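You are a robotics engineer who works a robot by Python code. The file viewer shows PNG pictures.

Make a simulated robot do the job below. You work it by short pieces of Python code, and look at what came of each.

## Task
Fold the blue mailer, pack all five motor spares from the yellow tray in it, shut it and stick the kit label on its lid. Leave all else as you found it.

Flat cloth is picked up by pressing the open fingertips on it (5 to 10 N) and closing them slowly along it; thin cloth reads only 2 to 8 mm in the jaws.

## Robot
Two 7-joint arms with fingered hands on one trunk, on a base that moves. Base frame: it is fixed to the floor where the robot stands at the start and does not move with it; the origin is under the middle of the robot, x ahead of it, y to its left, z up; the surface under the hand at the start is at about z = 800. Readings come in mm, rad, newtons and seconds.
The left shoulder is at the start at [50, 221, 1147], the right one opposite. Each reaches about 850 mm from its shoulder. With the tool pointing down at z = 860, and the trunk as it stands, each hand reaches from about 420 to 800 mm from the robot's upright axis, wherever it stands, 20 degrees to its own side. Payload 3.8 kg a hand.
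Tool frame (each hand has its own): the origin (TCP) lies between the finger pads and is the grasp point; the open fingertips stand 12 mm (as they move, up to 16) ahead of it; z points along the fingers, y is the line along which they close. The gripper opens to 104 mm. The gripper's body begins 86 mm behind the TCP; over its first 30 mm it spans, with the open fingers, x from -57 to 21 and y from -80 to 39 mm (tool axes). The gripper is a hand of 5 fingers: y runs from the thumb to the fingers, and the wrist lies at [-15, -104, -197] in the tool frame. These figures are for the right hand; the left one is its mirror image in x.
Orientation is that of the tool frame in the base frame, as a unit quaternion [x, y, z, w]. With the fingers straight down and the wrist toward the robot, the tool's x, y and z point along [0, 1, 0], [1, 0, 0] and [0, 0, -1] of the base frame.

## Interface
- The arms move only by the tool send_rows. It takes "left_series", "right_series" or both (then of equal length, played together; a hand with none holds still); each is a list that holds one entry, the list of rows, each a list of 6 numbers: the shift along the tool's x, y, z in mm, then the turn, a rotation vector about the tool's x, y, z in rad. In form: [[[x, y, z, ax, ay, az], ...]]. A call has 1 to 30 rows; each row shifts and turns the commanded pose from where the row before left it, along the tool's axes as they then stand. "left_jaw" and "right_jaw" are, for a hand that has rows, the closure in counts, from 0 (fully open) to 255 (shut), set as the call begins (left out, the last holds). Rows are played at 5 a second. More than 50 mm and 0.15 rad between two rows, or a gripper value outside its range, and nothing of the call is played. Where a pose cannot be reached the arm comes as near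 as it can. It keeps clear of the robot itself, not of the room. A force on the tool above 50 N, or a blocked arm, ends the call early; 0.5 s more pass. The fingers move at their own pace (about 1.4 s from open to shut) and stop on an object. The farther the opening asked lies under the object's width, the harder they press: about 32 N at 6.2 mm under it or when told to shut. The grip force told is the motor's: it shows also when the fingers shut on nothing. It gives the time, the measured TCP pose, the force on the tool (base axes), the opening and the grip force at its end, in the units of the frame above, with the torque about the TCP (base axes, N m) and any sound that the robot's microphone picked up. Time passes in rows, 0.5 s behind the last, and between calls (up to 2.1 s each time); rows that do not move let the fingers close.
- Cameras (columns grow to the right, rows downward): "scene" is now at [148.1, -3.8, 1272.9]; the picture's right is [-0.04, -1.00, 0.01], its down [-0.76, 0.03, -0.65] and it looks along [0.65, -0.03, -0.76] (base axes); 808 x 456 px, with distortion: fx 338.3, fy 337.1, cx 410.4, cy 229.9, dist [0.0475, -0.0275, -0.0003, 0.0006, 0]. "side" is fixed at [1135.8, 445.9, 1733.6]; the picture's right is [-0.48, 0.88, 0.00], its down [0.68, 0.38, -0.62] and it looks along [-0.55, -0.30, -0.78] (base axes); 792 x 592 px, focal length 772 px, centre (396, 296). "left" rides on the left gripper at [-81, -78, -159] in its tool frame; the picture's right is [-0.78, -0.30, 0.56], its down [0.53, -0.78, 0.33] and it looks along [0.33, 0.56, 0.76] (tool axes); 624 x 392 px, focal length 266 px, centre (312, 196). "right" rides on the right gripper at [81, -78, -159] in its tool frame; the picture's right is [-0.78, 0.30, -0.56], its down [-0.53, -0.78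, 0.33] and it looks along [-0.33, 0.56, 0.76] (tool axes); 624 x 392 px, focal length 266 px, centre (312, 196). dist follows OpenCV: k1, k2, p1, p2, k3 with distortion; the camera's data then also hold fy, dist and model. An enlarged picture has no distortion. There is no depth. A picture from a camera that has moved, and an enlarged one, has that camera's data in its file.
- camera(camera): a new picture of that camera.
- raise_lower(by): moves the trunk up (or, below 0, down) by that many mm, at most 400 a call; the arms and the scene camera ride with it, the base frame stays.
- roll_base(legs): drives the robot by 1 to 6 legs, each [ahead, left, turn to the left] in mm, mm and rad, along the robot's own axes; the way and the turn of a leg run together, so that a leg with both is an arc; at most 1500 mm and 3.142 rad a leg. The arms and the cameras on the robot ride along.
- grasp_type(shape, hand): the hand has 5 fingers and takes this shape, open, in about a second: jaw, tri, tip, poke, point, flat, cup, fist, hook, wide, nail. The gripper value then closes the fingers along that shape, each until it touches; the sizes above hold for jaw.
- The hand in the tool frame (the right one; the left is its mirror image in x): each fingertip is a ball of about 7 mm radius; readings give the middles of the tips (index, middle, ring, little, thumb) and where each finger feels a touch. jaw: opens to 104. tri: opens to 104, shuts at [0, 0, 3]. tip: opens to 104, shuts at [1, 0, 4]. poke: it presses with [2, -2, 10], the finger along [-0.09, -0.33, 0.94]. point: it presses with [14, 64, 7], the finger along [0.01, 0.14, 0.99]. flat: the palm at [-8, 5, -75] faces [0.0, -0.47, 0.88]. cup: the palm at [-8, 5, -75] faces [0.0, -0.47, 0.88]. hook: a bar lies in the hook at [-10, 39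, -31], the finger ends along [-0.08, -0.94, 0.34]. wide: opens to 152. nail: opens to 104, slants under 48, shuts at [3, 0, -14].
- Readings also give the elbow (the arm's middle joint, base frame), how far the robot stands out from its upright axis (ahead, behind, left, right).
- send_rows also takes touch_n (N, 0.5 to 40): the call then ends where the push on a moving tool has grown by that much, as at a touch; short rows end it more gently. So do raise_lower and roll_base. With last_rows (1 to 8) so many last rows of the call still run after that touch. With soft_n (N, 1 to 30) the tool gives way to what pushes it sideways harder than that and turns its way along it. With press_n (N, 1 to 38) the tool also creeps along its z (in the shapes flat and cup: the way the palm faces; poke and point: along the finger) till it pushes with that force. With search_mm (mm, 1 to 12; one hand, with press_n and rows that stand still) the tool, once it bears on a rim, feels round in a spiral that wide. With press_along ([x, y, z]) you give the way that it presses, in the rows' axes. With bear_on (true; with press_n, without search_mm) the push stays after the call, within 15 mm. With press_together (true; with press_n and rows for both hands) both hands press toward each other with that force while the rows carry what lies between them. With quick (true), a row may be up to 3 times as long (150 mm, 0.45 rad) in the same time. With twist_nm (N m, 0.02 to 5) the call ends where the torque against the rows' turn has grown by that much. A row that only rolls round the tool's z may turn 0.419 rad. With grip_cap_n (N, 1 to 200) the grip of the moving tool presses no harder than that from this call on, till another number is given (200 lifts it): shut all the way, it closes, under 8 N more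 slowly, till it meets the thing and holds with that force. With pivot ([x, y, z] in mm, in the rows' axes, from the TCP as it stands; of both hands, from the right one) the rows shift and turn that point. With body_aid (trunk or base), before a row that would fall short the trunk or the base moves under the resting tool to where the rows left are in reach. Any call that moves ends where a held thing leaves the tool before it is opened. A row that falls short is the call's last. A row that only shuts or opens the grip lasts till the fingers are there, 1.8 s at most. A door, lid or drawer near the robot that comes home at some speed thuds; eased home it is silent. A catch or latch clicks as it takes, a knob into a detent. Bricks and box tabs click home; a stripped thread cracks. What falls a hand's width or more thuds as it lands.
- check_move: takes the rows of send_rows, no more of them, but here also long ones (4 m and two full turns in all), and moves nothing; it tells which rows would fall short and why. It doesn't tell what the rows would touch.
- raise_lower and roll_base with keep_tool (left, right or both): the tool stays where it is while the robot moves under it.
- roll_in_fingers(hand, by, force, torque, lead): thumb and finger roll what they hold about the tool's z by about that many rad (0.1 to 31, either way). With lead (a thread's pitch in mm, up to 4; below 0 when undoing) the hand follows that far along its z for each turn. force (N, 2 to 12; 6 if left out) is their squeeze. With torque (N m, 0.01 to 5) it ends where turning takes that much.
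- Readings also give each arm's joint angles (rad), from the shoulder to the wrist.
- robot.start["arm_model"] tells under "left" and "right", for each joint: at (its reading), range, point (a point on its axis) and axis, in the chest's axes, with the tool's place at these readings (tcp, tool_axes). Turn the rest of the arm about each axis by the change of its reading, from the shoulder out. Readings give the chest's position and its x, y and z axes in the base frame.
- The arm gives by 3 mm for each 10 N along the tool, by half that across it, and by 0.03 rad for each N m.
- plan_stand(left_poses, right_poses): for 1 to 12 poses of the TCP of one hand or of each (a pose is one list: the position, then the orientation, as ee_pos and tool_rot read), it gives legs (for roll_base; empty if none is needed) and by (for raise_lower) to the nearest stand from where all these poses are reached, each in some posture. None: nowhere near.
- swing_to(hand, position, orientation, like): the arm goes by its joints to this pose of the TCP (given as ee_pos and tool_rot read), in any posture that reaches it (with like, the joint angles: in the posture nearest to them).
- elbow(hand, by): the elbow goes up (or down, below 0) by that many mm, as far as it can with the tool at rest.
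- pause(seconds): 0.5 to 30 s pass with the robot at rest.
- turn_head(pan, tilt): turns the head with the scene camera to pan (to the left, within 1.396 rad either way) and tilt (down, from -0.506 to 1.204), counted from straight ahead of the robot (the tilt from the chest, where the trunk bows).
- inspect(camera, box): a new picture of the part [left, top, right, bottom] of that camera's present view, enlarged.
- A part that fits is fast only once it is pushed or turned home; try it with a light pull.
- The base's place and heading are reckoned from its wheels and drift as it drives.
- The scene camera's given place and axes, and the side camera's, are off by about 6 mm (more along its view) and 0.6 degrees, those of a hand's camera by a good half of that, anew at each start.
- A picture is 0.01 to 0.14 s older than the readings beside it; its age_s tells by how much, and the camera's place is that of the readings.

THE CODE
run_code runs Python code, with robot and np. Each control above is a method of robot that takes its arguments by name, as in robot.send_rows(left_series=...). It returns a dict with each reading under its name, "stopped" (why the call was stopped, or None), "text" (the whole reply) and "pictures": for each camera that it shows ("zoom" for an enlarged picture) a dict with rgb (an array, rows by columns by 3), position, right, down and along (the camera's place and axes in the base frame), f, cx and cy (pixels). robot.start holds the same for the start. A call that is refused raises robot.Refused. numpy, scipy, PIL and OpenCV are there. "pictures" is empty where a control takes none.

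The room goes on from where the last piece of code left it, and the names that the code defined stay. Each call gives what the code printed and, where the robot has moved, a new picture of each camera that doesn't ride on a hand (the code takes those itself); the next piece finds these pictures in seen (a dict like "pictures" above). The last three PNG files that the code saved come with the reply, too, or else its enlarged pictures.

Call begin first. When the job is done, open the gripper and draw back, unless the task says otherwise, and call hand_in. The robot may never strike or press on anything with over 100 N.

Request:
begin()

```text
The code runs in /workdir/runs/start0.
clock: 0.0
left_ee_pos: [584.0, 198.0, 1028.7]
left_tool_rot: [0.707, 0.707, 0.0, 0.0]
left_wrist_force: [-0.5, 0.2, -0.4]
left_torque: [-0.03, 0.02, 0.01]
left_width: 103.9
left_grasp_force: 0.1
left_shape: jaw
left_fingertips: [[-6.6, 59.1, 3.6], [11.5, 59.1, 4.5], [27.9, 59.7, 0.2], [42.7, 57.1, -18.4], [0.8, -59.0, 2.2]]
left_joint angles: [0.976, 0.298, -0.243, 1.784, 0.349, -1.885, 0.307]
left_elbow: [278.7, 299.0, 977.4]
right_ee_pos: [476.7, -214.7, 1091.2]
right_tool_rot: [0.707, 0.707, 0.0, 0.001]
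right_wrist_force: [-0.6, 0.1, 0.8]
right_torque: [0.01, -0.01, 0.01]
right_width: 103.5
right_grasp_force: 0.2
right_shape: jaw
right_fingertips: [[6.3, 57.6, 3.8], [-11.0, 59.0, 3.6], [-28.4, 58.8, -0.3], [-43.2, 56.4, -19.0], [-0.6, -59.0, 1.9]]
right_joint angles: [-0.14, 2.206, 0.578, 2.138, 1.669, -1.007, 0.988]
right_elbow: [127.1, -446.6, 1316.4]
trunk travel left (down, up): [-225.0, 231.0]
robot x, y, heading: [0.2, -4.5, 0.002]
stands out: [660.0, 316.0, 366.0, 526.0]
chest position: [10.9, -0.7, 1151.0]
chest axes: [[0.99, 0.0, -0.1411], [0.0, 1.0, 0.0], [0.1411, 0.0, 0.99]]
head pan, tilt: [-0.042, 0.717]
at 0 s; pictures: scene, side
```

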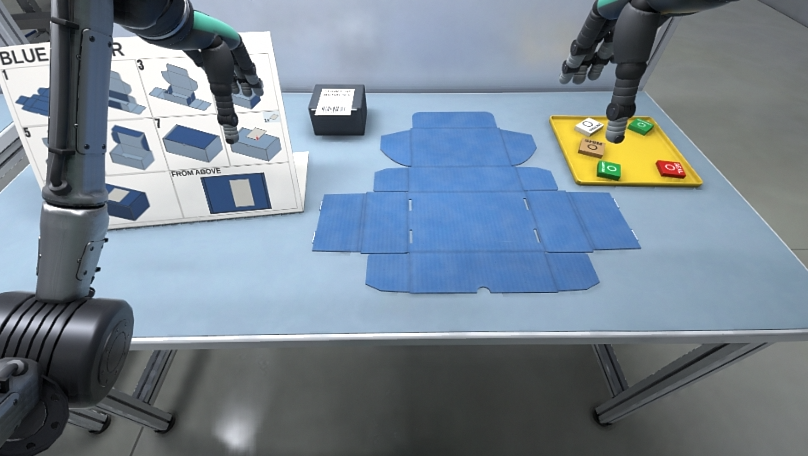

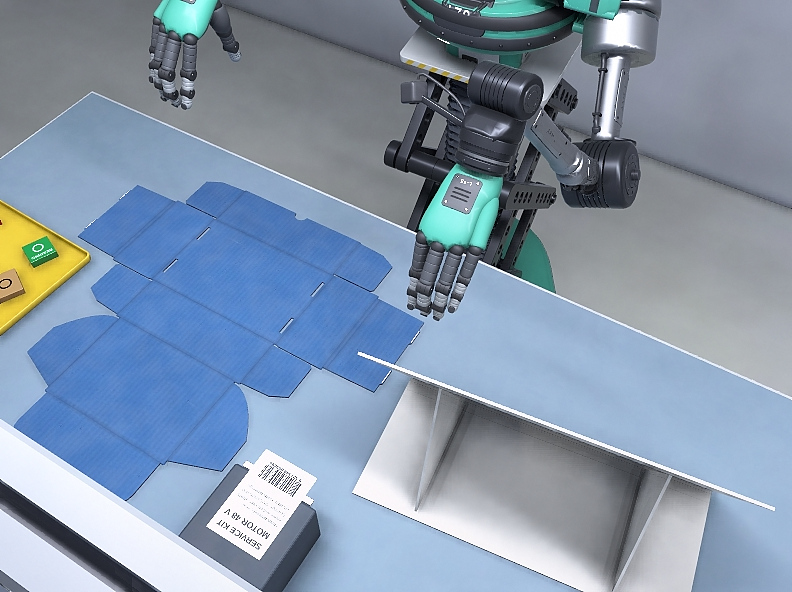

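```python
import numpy as np, cv2
from PIL import Image
print(robot.start.keys())
print(robot.start['arm_model'])
r=robot.inspect(camera='scene',box=[0,20,320,240])
Image.fromarray(r['pictures']['zoom']['rgb']).save('a.png')
print(r['text'])
r=robot.inspect(camera='scene',box=[290,90,690,310])
Image.fromarray(r['pictures']['zoom']['rgb']).save('b.png')
r=robot.inspect(camera='scene',box=[530,90,730,210])
Image.fromarray(r['pictures']['zoom']['rgb']).save('c.png')
print(r['pictures']['zoom'].keys(), r['pictures']['zoom']['rgb'].shape)
```

```text
dict_keys(['stopped', 'text', 'clock', 'left_ee_pos', 'left_tool_rot', 'left_wrist_force', 'left_torque', 'left_width', 'left_grasp_force', 'left_shape', 'left_fingertips', 'left_joint angles', 'left_elbow', 'right_ee_pos', 'right_tool_rot', 'right_wrist_force', 'right_torque', 'right_width', 'right_grasp_force', 'right_shape', 'right_fingertips', 'right_joint angles', 'right_elbow', 'trunk travel left (down, up)', 'robot x, y, heading', 'stands out', 'chest position', 'chest axes', 'head pan, tilt', 'pictures', 'arm_model'])
{'left': {'at': [0.97634, 0.29793, -0.2433, 1.78355, 0.34889, -1.88478, 0.30648], 'range': [[-1.15192, 2.96706], [-0.40143, 2.56563], [-2.56563, 2.56563], [0.03491, 2.51327], [-2.86234, 2.86234], [-2.00713, 2.00713], [-3.00197, 3.00197]], 'point': [[39.7, 152.1, 0.2], [39.7, 221.1, 0.2], [109.1, 246.8, -46.7], [288.8, 300.0, -133.4], [359.6, 277.0, -53.8], [453.6, 212.9, 138.0], [492.5, 212.9, 99.2]], 'axis': [[0.0, -1.0, 0.0], [0.5598, 0.0, 0.8286], [-0.7921, -0.2936, 0.5352], [0.1012, -0.9278, -0.3591], [-0.4211, 0.2871, -0.8604], [-0.213, -0.9534, -0.2138], [-0.7085, 0.0, 0.7057]], 'slides': [False, False, False, False, False, False, False], 'tcp': [584.8, 197.9, -42.5], 'tool_axes': [[0.0001, 1.0, 0.0],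 [0.99, -0.0001, 0.1411], [0.1411, 0.0, -0.99]]}, 'right': {'at': [-0.14032, 2.20662, 0.57823, 2.13803, 1.66871, -1.00723, 0.98821], 'range': [[-1.15192, 2.96706], [-0.40143, 2.56563], [-2.56563, 2.56563], [0.03491, 2.51327], [-2.86234, 2.86234], [-2.00713, 2.00713], [-3.00197, 3.00197]], 'point': [[39.7, -152.0, 0.2], [39.7, -221.1, 0.2], [46.9, -291.6, 51.8], [90.2, -446.4, 181.4], [180.6, -387.2, 196.2], [338.2, -229.8, 185.6], [377.2, -229.7, 146.8]], 'axis': [[0.0, -1.0, 0.0], [-0.9902, 0.0, 0.1395], [0.0829, -0.8045, 0.5881], [-0.4471, 0.4974, 0.7434], [0.7066, 0.706, -0.0473], [0.5895, -0.5503, 0.5913], [0.7084, 0.0004, -0.7058]], 'slides': [False, False, False, False, False, False, False], 'tcp': [469.4, -214.7, 5.0], 'tool_axes': [[-0.0002, 1.0, 0.0004], [0.99, 0.0001, 0.1409], [0.1409, 0.0004, -0.99]]}}
2.04 times; it has an f, cx and cy of its own
dict_keys(['position', 'right', 'down', 'along', 'f', 'cx', 'cy', 'age_s', 'rgb']) (455, 808, 3)
at 0 s; pictures: a.png, b.png, c.png
```

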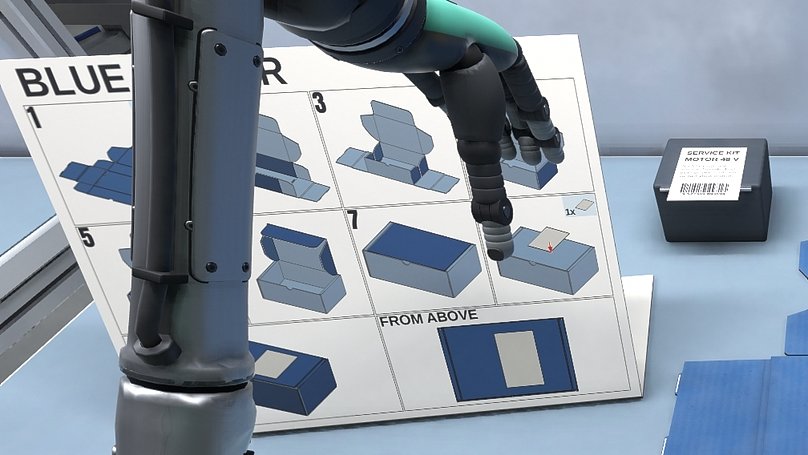

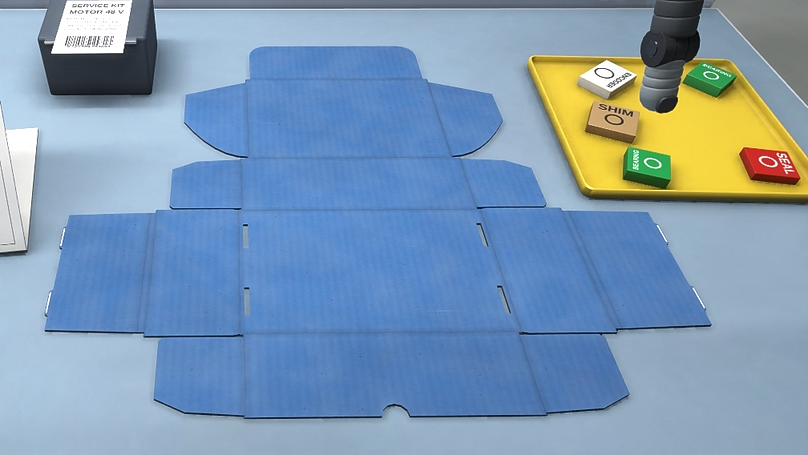

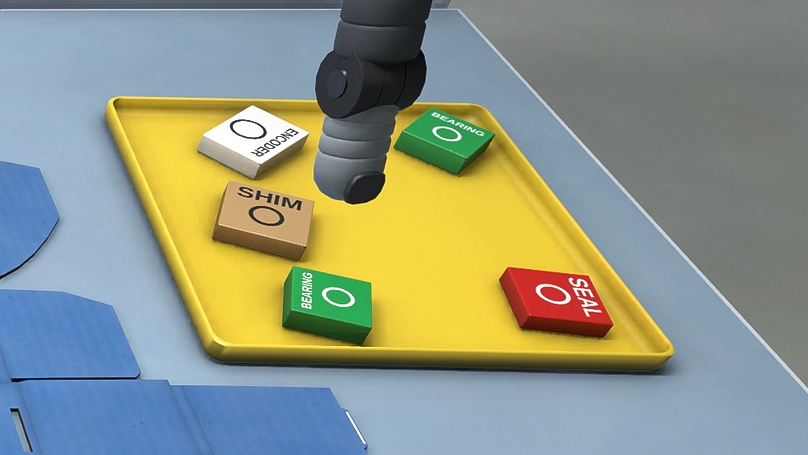

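```python
from scipy.spatial.transform import Rotation as Rot
import json, time
S={'r':robot.start}
def upd(r):
    S['r']=r; return r
def pose(h):
    r=S['r']; return np.array(r[h+'_ee_pos'],float), Rot.from_quat(r[h+'_tool_rot'])
def save(p,name): Image.fromarray(p['rgb']).save(name)
def cam(c,name=None):
    r=robot.camera(camera=c); p=r['pictures'][c]
    if name: save(p,name)
    return p
def zoom(c,box,name=None):
    r=robot.inspect(camera=c,box=box); p=r['pictures']['zoom']
    if name: save(p,name)
    return p
def ray(p,u,v):
    if 'dist' in p and p['dist'] is not None:
        K=np.array([[p['f'],0,p['cx']],[0,p.get('fy',p['f']),p['cy']],[0,0,1]])
        xy=cv2.undistortPoints(np.array([[[u,v]]],float),K,np.array(p['dist'],float))[0,0]
    else: xy=[(u-p['cx'])/p['f'],(v-p['cy'])/p.get('fy',p['f'])]
    d=np.array(p['along'])+xy[0]*np.array(p['right'])+xy[1]*np.array(p['down'])
    return np.array(p['position'],float),d/np.linalg.norm(d)
def onz(p,u,v,z=800):
    o,d=ray(p,u,v); return o+d*(z-o[2])/d[2]
def proj(p,X):
    X=np.atleast_2d(np.array(X,float))-np.array(p['position'])
    c=np.stack([X@np.array(p['right']),X@np.array(p['down']),X@np.array(p['along'])],1)
    K=np.array([[p['f'],0,p['cx']],[0,p.get('fy',p['f']),p['cy']],[0,0,1]])
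    dist=np.array(p['dist'],float) if 'dist' in p and p['dist'] is not None else np.zeros(5)
    return cv2.projectPoints(c,np.zeros(3),np.zeros(3),K,dist)[0][:,0]
def tri(obs):
    A=np.zeros((3,3));b=np.zeros(3)
    for p,u,v in obs:
        o,d=ray(p,u,v);M=np.eye(3)-np.outer(d,d);A+=M;b+=M@o
    X=np.linalg.solve(A,b)
    err=[np.linalg.norm(np.cross(X-ray(p,u,v)[0],ray(p,u,v)[1])) for p,u,v in obs]
    return X,np.round(err,1)
pl=cam('left','a.png'); pr=cam('right','b.png')
print({k:v for k,v in pl.items() if k!='rgb'})
print({k:v for k,v in robot.start['pictures']['scene'].items() if k!='rgb'})
print({k:v for k,v in robot.start['pictures']['side'].items() if k!='rgb'})
print([m for m in dir(robot) if not m.startswith('_')])
```

```text
{'position': array([ 505.5,  117.2, 1186.3]), 'right': array([-0.2969, -0.7764, -0.5559]), 'down': array([-0.778 ,  0.5343, -0.3306]), 'along': array([ 0.5537,  0.3342, -0.7626]), 'f': 265.5, 'cx': 312.0, 'cy': 196.0, 'age_s': 0.037}
{'position': array([ 148.1,   -3.8, 1272.9]), 'right': array([-0.0422, -0.9991,  0.006 ]), 'down': array([-0.7561,  0.028 , -0.6539]), 'along': array([ 0.6531, -0.0321, -0.7566]), 'f': 338.3, 'cx': 410.4, 'cy': 229.9, 'fy': 337.1, 'dist': array([ 0.0475, -0.0275, -0.0003,  0.0006,  0.    ]), 'model': 'radial', 'age_s': 0.042}
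{'position': array([1135.8,  445.9, 1733.6]), 'right': array([-0.4831,  0.8755,  0.    ]), 'down': array([ 0.6843,  0.3776, -0.6238]), 'along': array([-0.5462, -0.3014, -0.7816]), 'f': 772.1, 'cx': 396.0, 'cy': 296.0, 'age_s': 0.09}
['Refused', 'start']
at 0 s; pictures: a.png, b.png
```

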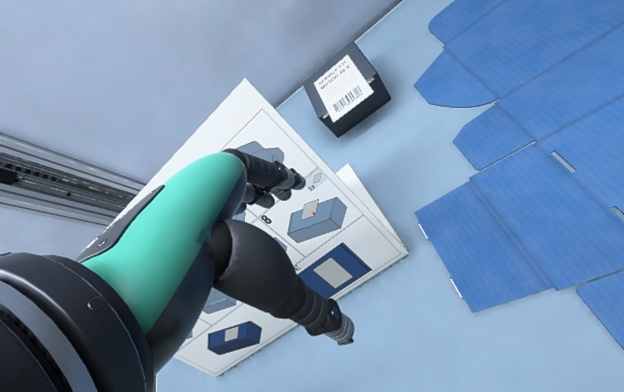

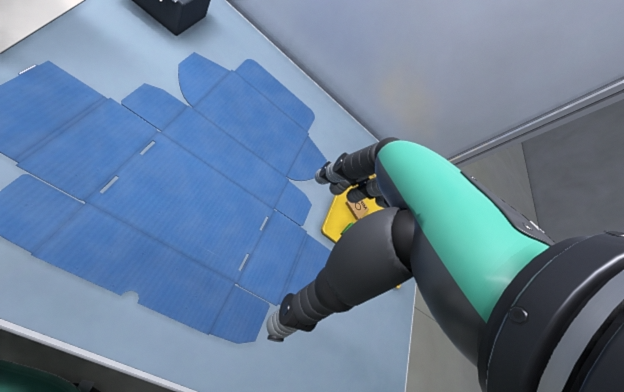

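```python
def Rax(x=None,y=None,z=None):
    n=lambda v:np.array(v,float)/np.linalg.norm(v)
    if x is None:
        z=n(z); y=np.array(y,float); y=n(y-z*(y@z)); x=np.cross(y,z)
    elif y is None:
        z=n(z); x=np.array(x,float); x=n(x-z*(x@z)); y=np.cross(z,x)
    else:
        y=n(y); x=np.array(x,float); x=n(x-y*(x@y)); z=np.cross(x,y)
    return Rot.from_matrix(np.stack([x,y,z],1))
DOWN=Rax(y=[1,0,0],z=[0,0,-1])
def seg(p0,R0,p1,R1,step=30,ang=0.12,n=None):
    dR=(R0.inv()*R1).as_rotvec()
    if n is None: n=max(1,int(np.ceil(np.linalg.norm(np.array(p1)-p0)/step)),int(np.ceil(np.linalg.norm(dR)/ang)))
    return [(p0+(np.array(p1)-p0)*(i+1)/n, R0*Rot.from_rotvec(dR*(i+1)/n)) for i in range(n)]
def torows(p0,R0,poses):
    rows=[]
    for p,R in poses:
        rows.append([float(v) for v in list(R0.inv().apply(np.array(p)-p0))+list((R0.inv()*R).as_rotvec())])
        p0,R0=np.array(p,float),R
    return rows
def brief(r,hs=('left','right')):
    s='t=%.1f stop=%s'%(r['clock'],r['stopped'])
    for h in hs:
        s+='\n %s p=%s q=%s F=%s w=%s g=%s'%(h,r[h+'_ee_pos'],r[h+'_tool_rot'],r[h+'_wrist_force'],r[h+'_width'],r[h+'_grasp_force'])
    print(s)
def extra(r):
    keys=set(robot.start.keys())
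    for l in r['text'].split('\n'):
        if l.split(':')[0] not in keys: print('  >',l)
def go(h,p=None,R=None,step=30,ang=0.12,jaw=None,quiet=False,**kw):
    p0,R0=pose(h)
    if p is None: p=p0
    if R is None: R=R0
    rows=torows(p0,R0,seg(p0,R0,np.array(p,float),R,step,ang))
    for i in range(0,len(rows),30):
        a={h+'_series':[rows[i:i+30]]}
        if jaw is not None: a[h+'_jaw']=int(jaw)
        r=upd(robot.send_rows(**a,**kw))
        if r['stopped']: break
    if not quiet: brief(r,[h]); extra(r)
    return r
r=go('left',[500,200,1100])
r=upd(robot.elbow(hand='left',by=300)); print(r['text'])
```

```text
t=1.3 stop=None
 left p=[501.2, 201.0, 1097.0] q=[0.707, 0.707, 0.002, 0.0] F=[-0.1, -0.2, 0.1] w=103.9 g=0.0
  > left joints allow a turn about the tool's z of: [2.793, -2.443]
clock: 4.2
left_ee_pos: [501.6, 201.1, 1098.2]
left_tool_rot: [0.707, 0.707, 0.0, 0.0]
left_wrist_force: [-0.2, 0.7, -0.4]
left_torque: [0.0, -0.04, -0.01]
left_width: 103.9
left_grasp_force: 0.1
left_shape: jaw
left_fingertips: [[-6.6, 59.1, 3.6], [11.5, 59.1, 4.5], [27.9, 59.7, 0.2], [42.7, 57.1, -18.4], [0.8, -59.0, 2.2]]
left_joint angles: [2.834, 0.902, -2.405, 2.033, 1.651, -1.049, 0.988]
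left_elbow: [155.1, 439.2, 1314.2]
left hand out of reach, approached as far as the arm can: row 1
right_ee_pos: [476.5, -214.8, 1091.1]
right_tool_rot: [0.707, 0.707, 0.0, 0.001]
right_wrist_force: [-0.2, -0.1, 0.2]
right_torque: [0.01, 0.02, 0.01]
right_width: 103.6
right_grasp_force: 0.0
right_shape: jaw
right_fingertips: [[6.3, 57.6, 3.8], [-11.0, 59.0, 3.6], [-28.4, 58.8, -0.3], [-43.2, 56.4, -19.0], [-0.6, -59.0, 1.9]]
right_joint angles: [-0.143, 2.206, 0.578, 2.138, 1.667, -1.007, 0.99]
right_elbow: [126.5, -444.2, 1317.1]
trunk travel left (down, up): [-225.0, 231.0]
robot x, y, heading: [0.1, -4.5, 0.002]
stands out: [578.0, 316.0, 517.0, 526.0]
chest position: [11.3, 0.2, 1152.7]
chest axes: [[0.9901, 0.0, -0.1403], [-0.0001, 1.0, 0.0], [0.1403, 0.0001, 0.9901]]
head pan, tilt: [-0.042, 0.717]
at 4 s; pictures: scene, side
```

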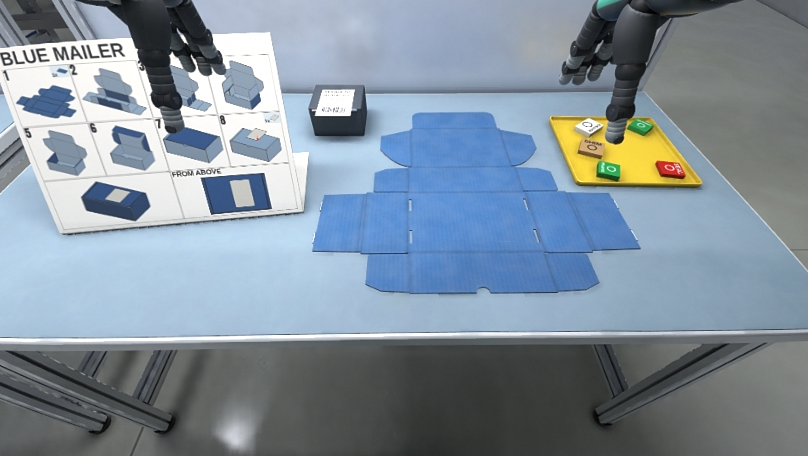

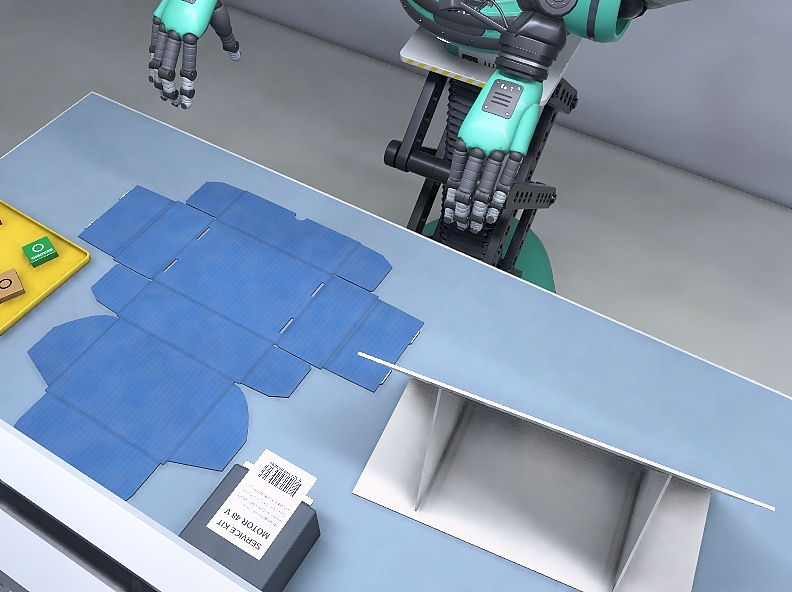

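```python
r=go('left',[500,70,1120])
zoom('scene',[0,45,150,130],'a.png');zoom('scene',[140,45,290,130],'b.png');zoom('scene',[15,110,175,200],'c.png')
```

```text
t=5.7 stop=None
 left p=[497.9, 69.4, 1119.8] q=[0.707, 0.707, 0.0, -0.001] F=[-0.4, 0.3, 0.2] w=103.9 g=0.0
  > left joints allow a turn about the tool's z of: [2.618, -2.094]
at 6 s; pictures: scene, side, a.png, b.png, c.png
```

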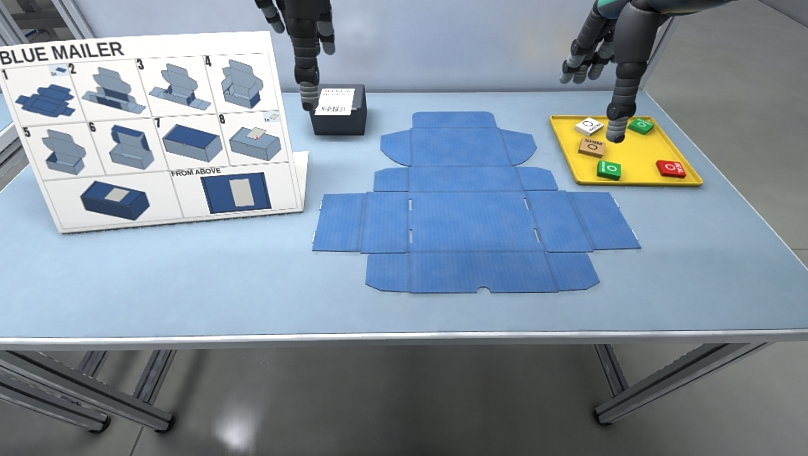

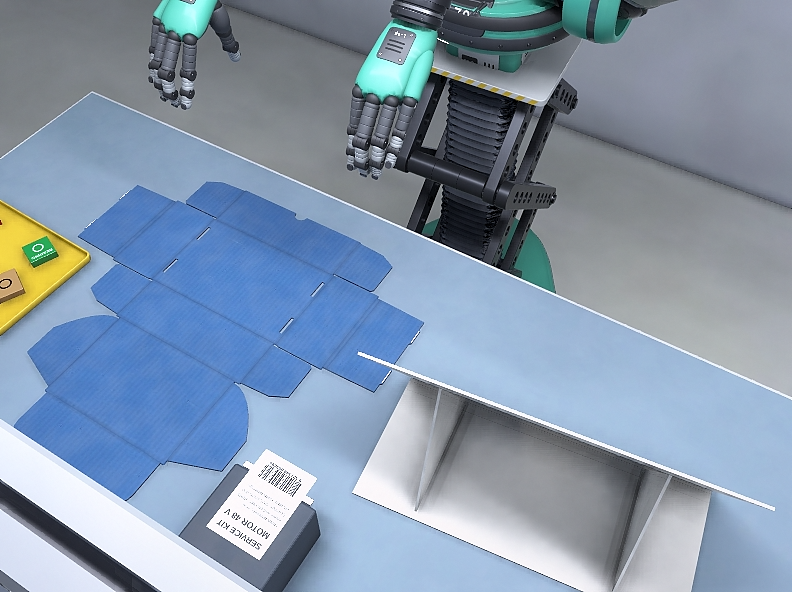

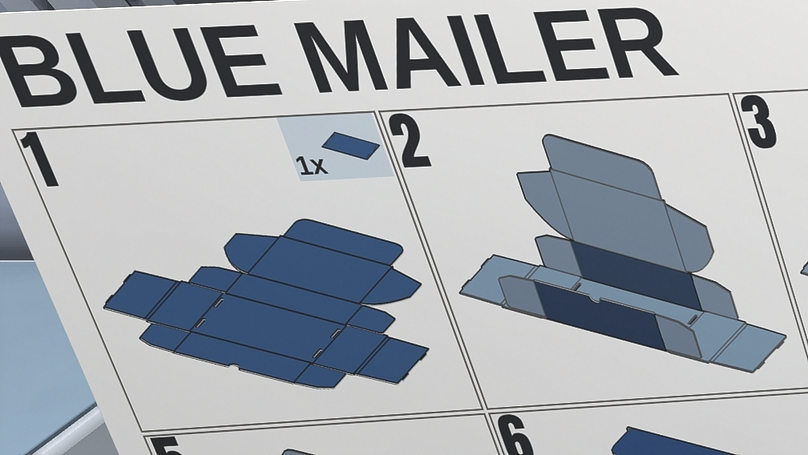

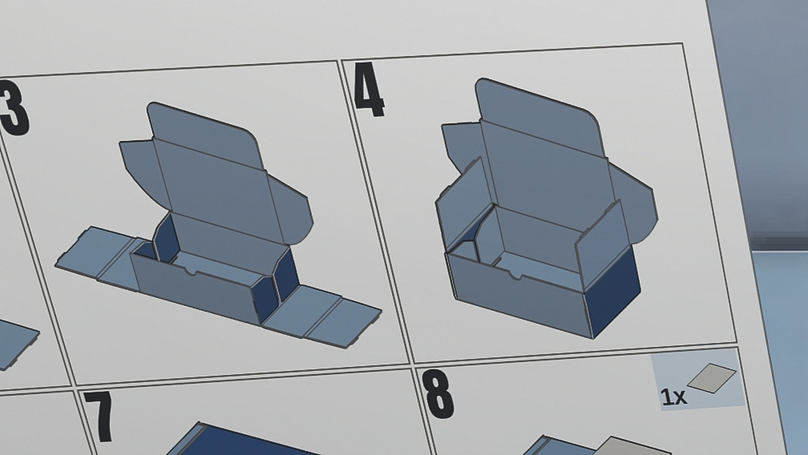

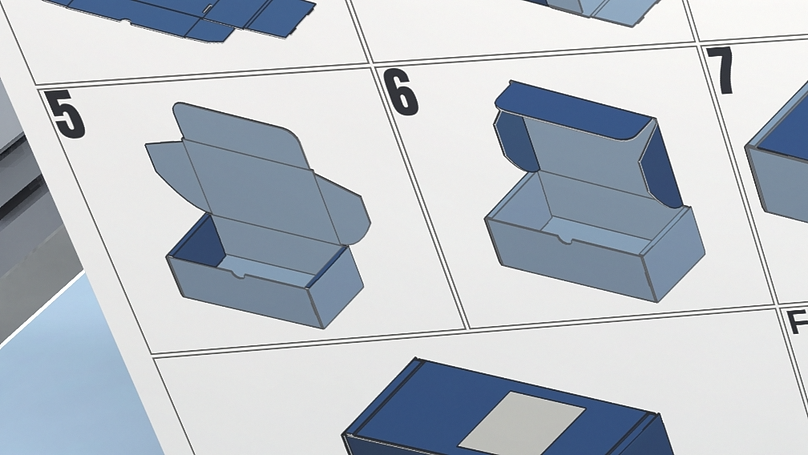

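```python
zoom('scene',[150,105,300,225],'a.png');zoom('scene',[290,75,390,145],'b.png');zoom('side',[165,435,345,592],'c.png')
```

```text
at 6 s; pictures: a.png, b.png, c.png
```

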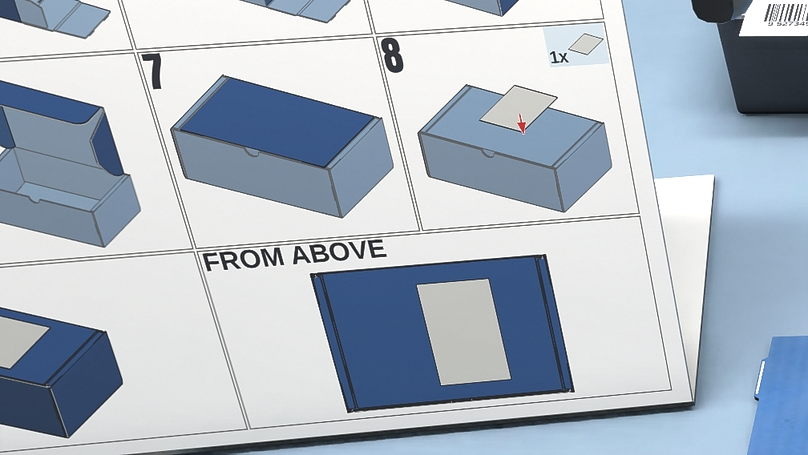

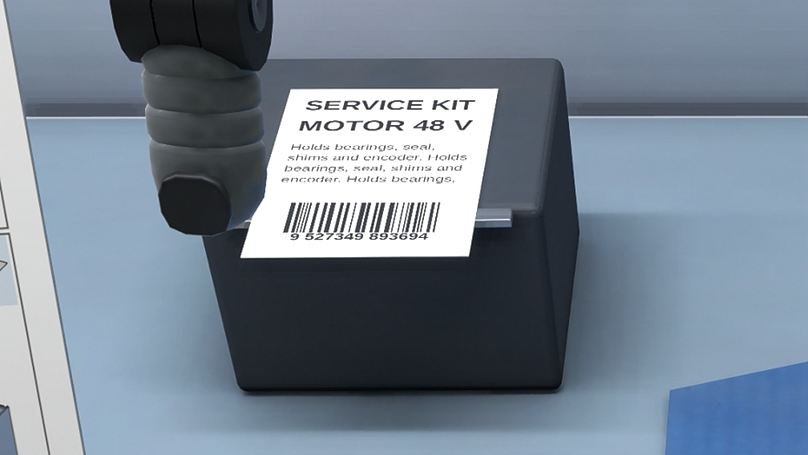

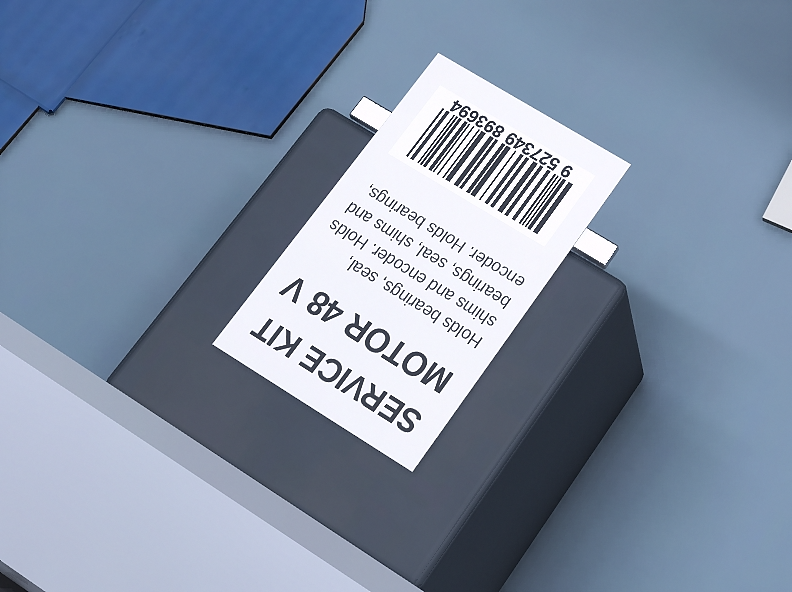

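```python
def rect(p,x0,x1,y0,y1,z=800,s=1.5,grid=50):
    # image: up = +x, left = +y
    xs=np.arange(x1,x0,-1/s); ys=np.arange(y1,y0,-1/s)
    X,Y=np.meshgrid(xs,ys,indexing='ij')
    uv=proj(p,np.stack([X.ravel(),Y.ravel(),np.full(X.size,z)],1)).reshape(X.shape+(2,)).astype(np.float32)
    im=cv2.remap(p['rgb'],uv[...,0],uv[...,1],cv2.INTER_CUBIC).copy()
    if grid:
        for x in range(int(np.ceil(x0/grid))*grid,int(x1),grid):
            v=int((x1-x)*s); cv2.line(im,(0,v),(12,v),(255,0,0),1); cv2.putText(im,str(x),(14,v+4),0,0.4,(255,0,0),1)
            for y in range(int(np.ceil(y0/grid))*grid,int(y1),grid):
                cv2.drawMarker(im,(int((y1-y)*s),v),(255,0,0),cv2.MARKER_CROSS,5,1)
        for y in range(int(np.ceil(y0/grid))*grid,int(y1),grid):
            u=int((y1-y)*s); cv2.putText(im,str(y),(u-12,12),0,0.4,(255,0,0),1)
    return im
zs=zoom('scene',[290,90,690,310]); zd=zoom('side',[0,165,440,505])
Z0={'scene':zs,'side':zd}
Image.fromarray(rect(zs,350,850,-400,170,802,1.8)).save('a.png')
Image.fromarray(rect(zd,350,850,-400,170,802,1.8)).save('b.png')
save(zd,'c.png')
```

```text
at 6 s; pictures: a.png, b.png, c.png
```

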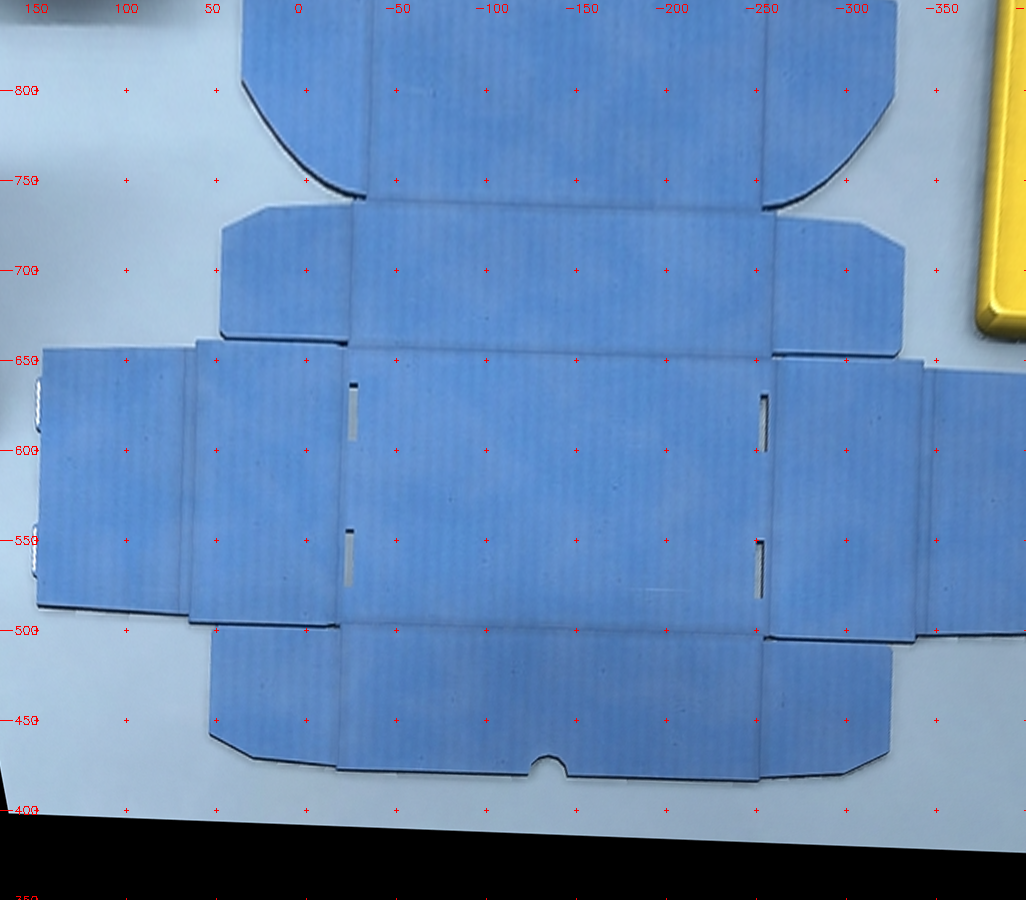

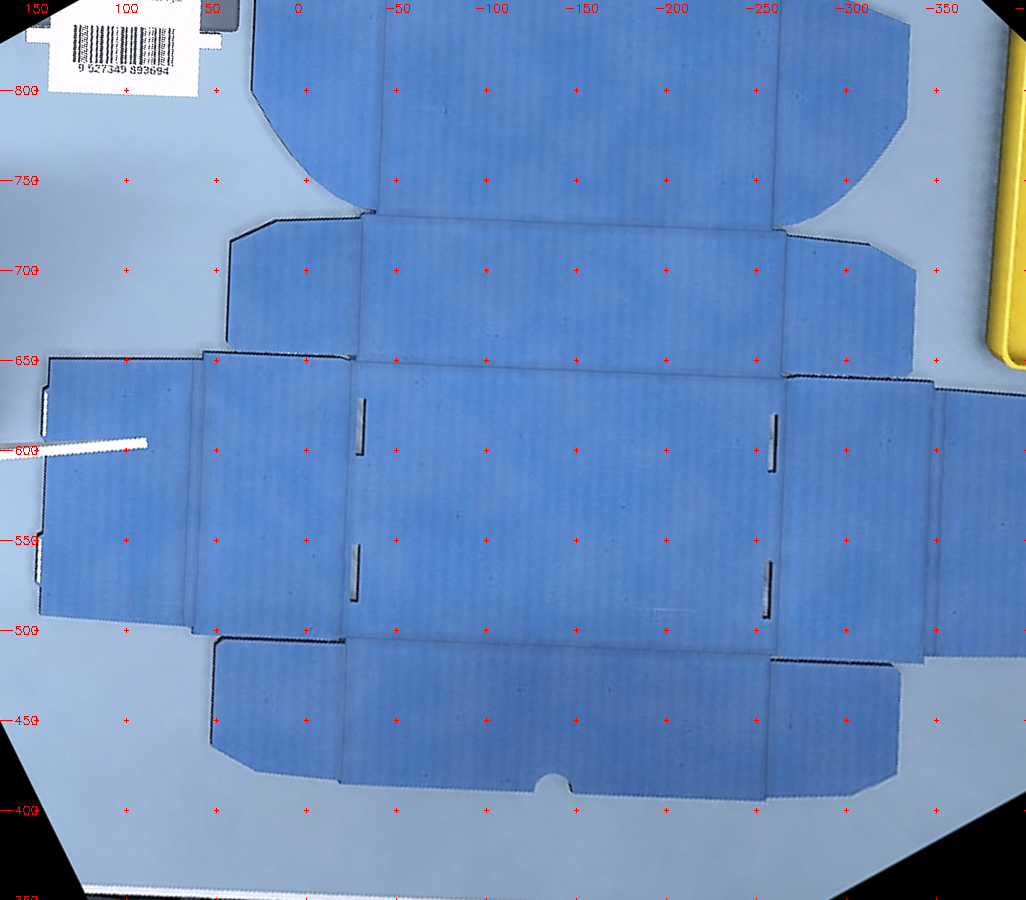

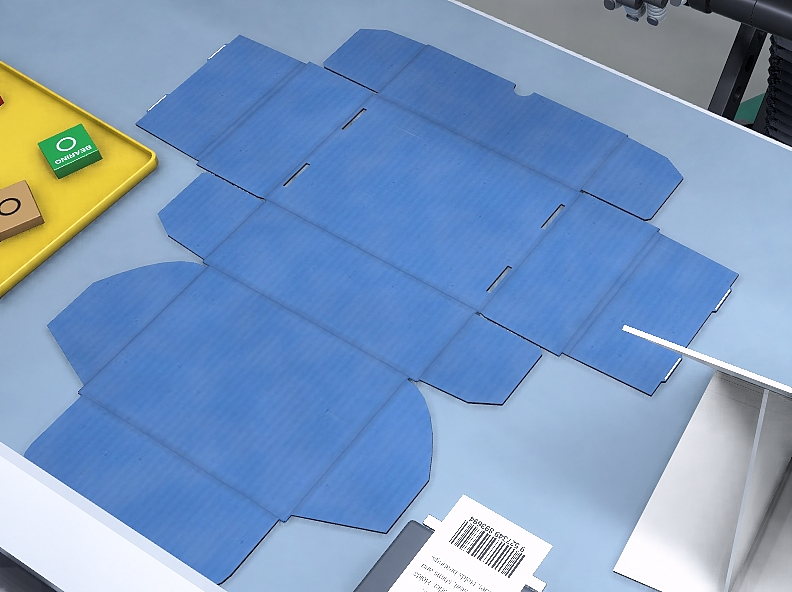

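```python
r=go('left',[520,60,1030],quiet=True)
ims=[]
for sh in ['nail','poke','point','flat','hook','tip']:
    r=upd(robot.grasp_type(shape=sh,hand='left')); print(sh,r['left_fingertips'],r['left_width'])
    c=proj(seen['side'] if False else robot.start['pictures']['side'],[[500,60,1100]])[0]
    a=zoom('side',[int(c[0]-110),int(c[1]-110),int(c[0]+110),int(c[1]+110)])['rgb']
    b=cam('right')['rgb']
    c2=zoom('scene',[230,0,450,170])['rgb']
    ims.append(np.hstack([cv2.resize(a,(400,int(400*a.shape[0]/a.shape[1])))[:300],cv2.resize(c2,(390,300))]) if a.shape[0]*400/a.shape[1]>=300 else None)
    print(a.shape,c2.shape)
Image.fromarray(np.vstack(ims[:3])).save('a.png');Image.fromarray(np.vstack(ims[3:])).save('b.png')
```

```text
nail [[0.3, 58.8, 3.0], [9.4, -3.5, -43.4], [25.2, -7.5, -52.2], [36.1, -9.0, -56.2], [0.8, -59.0, 2.2]] 98.9
(592, 792, 3) (455, 808, 3)
poke [[-2.2, 5.7, 4.9], [9.3, -2.3, -41.7], [25.5, -6.1, -51.2], [37.3, -7.6, -56.0], [-9.7, 0.4, -38.8]] 0.1
(592, 792, 3) (455, 808, 3)
point [[-14.4, 62.4, 0.0], [9.9, -7.5, -51.7], [25.6, -10.0, -56.6], [37.7, -10.1, -62.4], [-18.0, 32.2, -25.8]] 0.1
(592, 792, 3) (455, 808, 3)
flat [[-12.3, 95.2, -24.1], [10.5, 98.4, -10.7], [31.9, 87.9, -14.9], [53.0, 68.9, -28.9], [-42.2, 56.3, -47.3]] 0.1
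(592, 792, 3) (455, 808, 3)
hook [[-8.2, 33.1, -16.7], [10.1, 39.1, -8.3], [29.8, 34.2, -13.0], [47.2, 25.3, -29.5], [-49.0, 49.5, -43.0]] 39.9
(592, 792, 3) (455, 808, 3)
tip [[-1.0, 56.8, 2.7], [8.6, -3.0, -44.9], [24.7, -7.1, -53.1], [38.1, -8.3, -58.0], [-7.9, -54.3, 3.1]] 97.8
(592, 792, 3) (455, 808, 3)
Traceback (most recent call last):
  File "code7", line 12, in <module>
    Image.fromarray(np.vstack(ims[:3])).save('a.png');Image.fromarray(np.vstack(ims[3:])).save('b.png')
    ~~~~~~~~~~~~~~~^^^^^^^^^^^^^^^^^^^^
TypeError: Cannot handle this data type: (1, 1), |O
at 14 s; pictures: scene, side, 040_zoom.png, 042_zoom.png, 044_zoom.png
```

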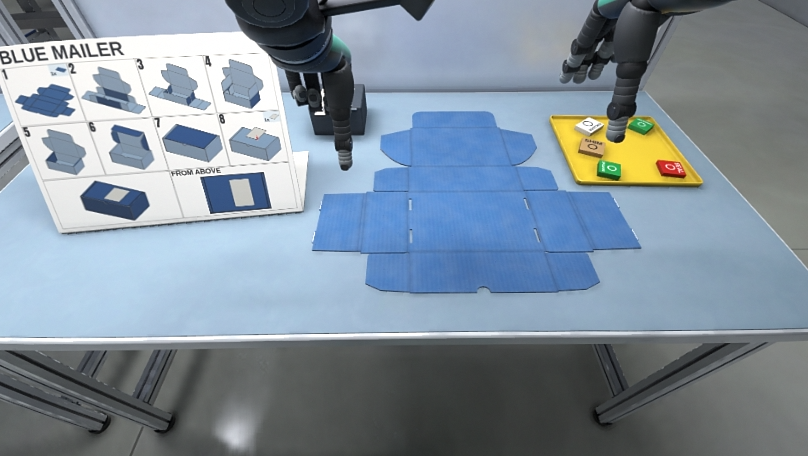

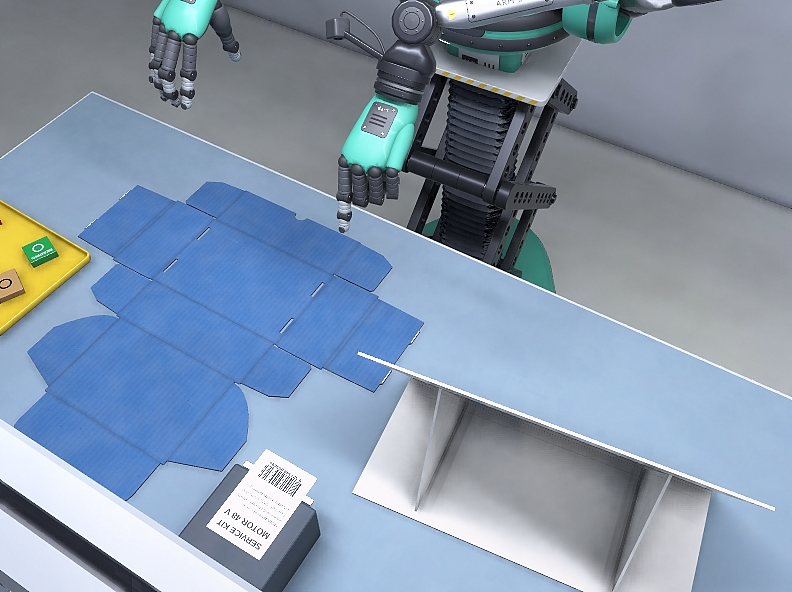

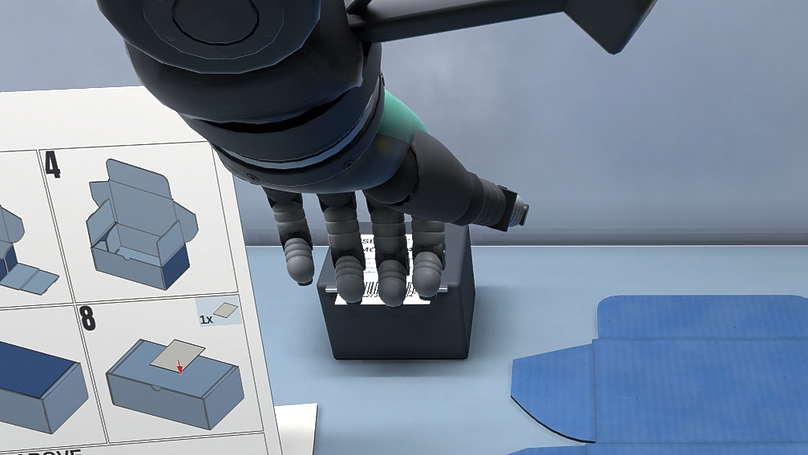

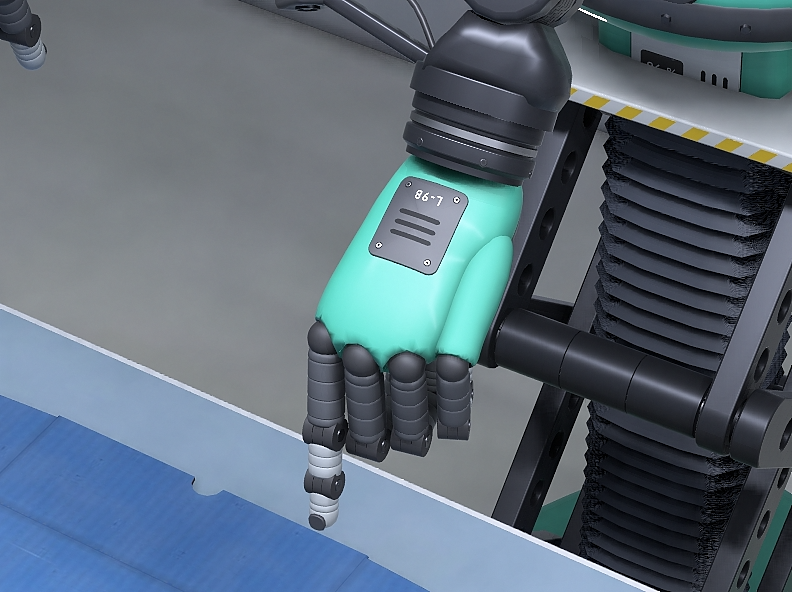

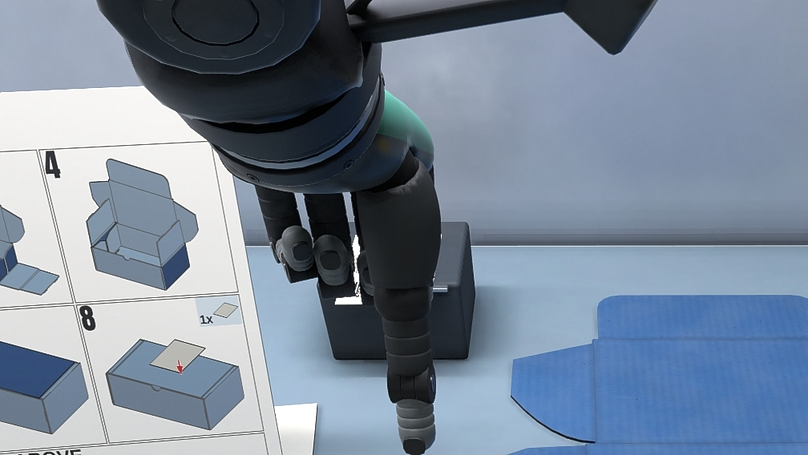

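```python
RL=Rax(y=[0,-1,0],z=[0.5,0,-0.85])
r=go('left',[560,0,1020],RL)
def jaw(h,c,n=3,**kw):
    r=upd(robot.send_rows(**{h+'_series':[[[0]*6]*n],h+'_jaw':int(c)},**kw)); return r
def shot(h,c='scene',w=70,off=(0,0,-30)):
    p,R=pose(h); pc=cam(c); uv=proj(pc,[p+R.apply(off)])[0]
    H,W=pc['rgb'].shape[:2]; hh=w*H/W
    b=[int(max(0,uv[0]-w)),int(max(0,uv[1]-hh)),int(min(W,uv[0]+w)),int(min(H,uv[1]+hh))]
    return zoom(c,b)
ims=[]
r=upd(robot.grasp_type(shape='nail',hand='left'))
for c in [0,130,190,255]:
    r=jaw('left',c,6); print(c,r['left_fingertips'],r['left_width'])
    ims.append(shot('left',w=90)['rgb'])
Image.fromarray(np.vstack([np.hstack(ims[:2]),np.hstack(ims[2:])])).save('a.png')
ims=[]
for sh in ['poke','point','flat','jaw']:
    r=upd(robot.grasp_type(shape=sh,hand='left')); print(sh,r['left_fingertips'],r['left_width'])
    ims.append(shot('left',w=130,off=(0,0,-50))['rgb'])
Image.fromarray(np.vstack([np.hstack([cv2.resize(i,(808,455)) for i in ims[:2]]),np.hstack([cv2.resize(i,(808,455)) for i in ims[2:]])])).save('b.png')
```

```text
t=17.1 stop=None
 left p=[558.2, -1.8, 1021.7] q=[0.965, 0.0, 0.263, 0.002] F=[0.0, -0.1, -0.6] w=101.6 g=0.0
  > left joints allow a turn about the tool's z of: [2.618, -0.175]
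0 [[-0.8, 57.7, 3.0], [9.2, -4.5, -47.5], [25.6, -7.3, -55.4], [35.9, -8.9, -61.2], [-0.2, -60.4, 1.2]] 101.6
130 [[-0.8, 32.6, -12.9], [9.2, -4.5, -47.5], [23.7, -6.2, -55.5], [35.9, -7.7, -62.4], [-1.6, -32.5, -11.9]] 50.7
190 [[-2.7, 19.5, -13.6], [9.2, -4.5, -47.5], [24.7, -6.7, -55.4], [36.5, -8.7, -61.9], [-1.0, -20.8, -15.4]] 26.0
255 [[-3.5, 3.1, -14.1], [8.2, -3.9, -56.7], [24.8, -6.1, -64.4], [37.7, -6.1, -68.4], [-2.0, -7.6, -14.7]] 0.3
poke [[-2.0, 5.5, 4.3], [9.0, -2.3, -45.4], [24.9, -7.8, -49.1], [39.1, -7.7, -56.1], [-10.5, 1.1, -39.7]] 0.3
point [[-13.8, 60.0, 2.4], [10.5, -8.2, -52.1], [25.0, -9.2, -58.3], [37.9, -10.5, -63.1], [-17.9, 33.1, -26.5]] 0.3
flat [[-12.1, 93.0, -21.7], [11.1, 102.1, -15.4], [31.9, 89.6, -15.5], [54.8, 64.6, -27.6], [-41.5, 56.0, -47.3]] 96.0
jaw [[-7.5, 60.2, 2.4], [10.5, 64.2, 3.8], [27.8, 63.3, 0.4], [45.2, 60.9, -22.2], [-5.7, -54.2, 2.1]] 98.0
at 32 s; pictures: scene, side, a.png, b.png
```

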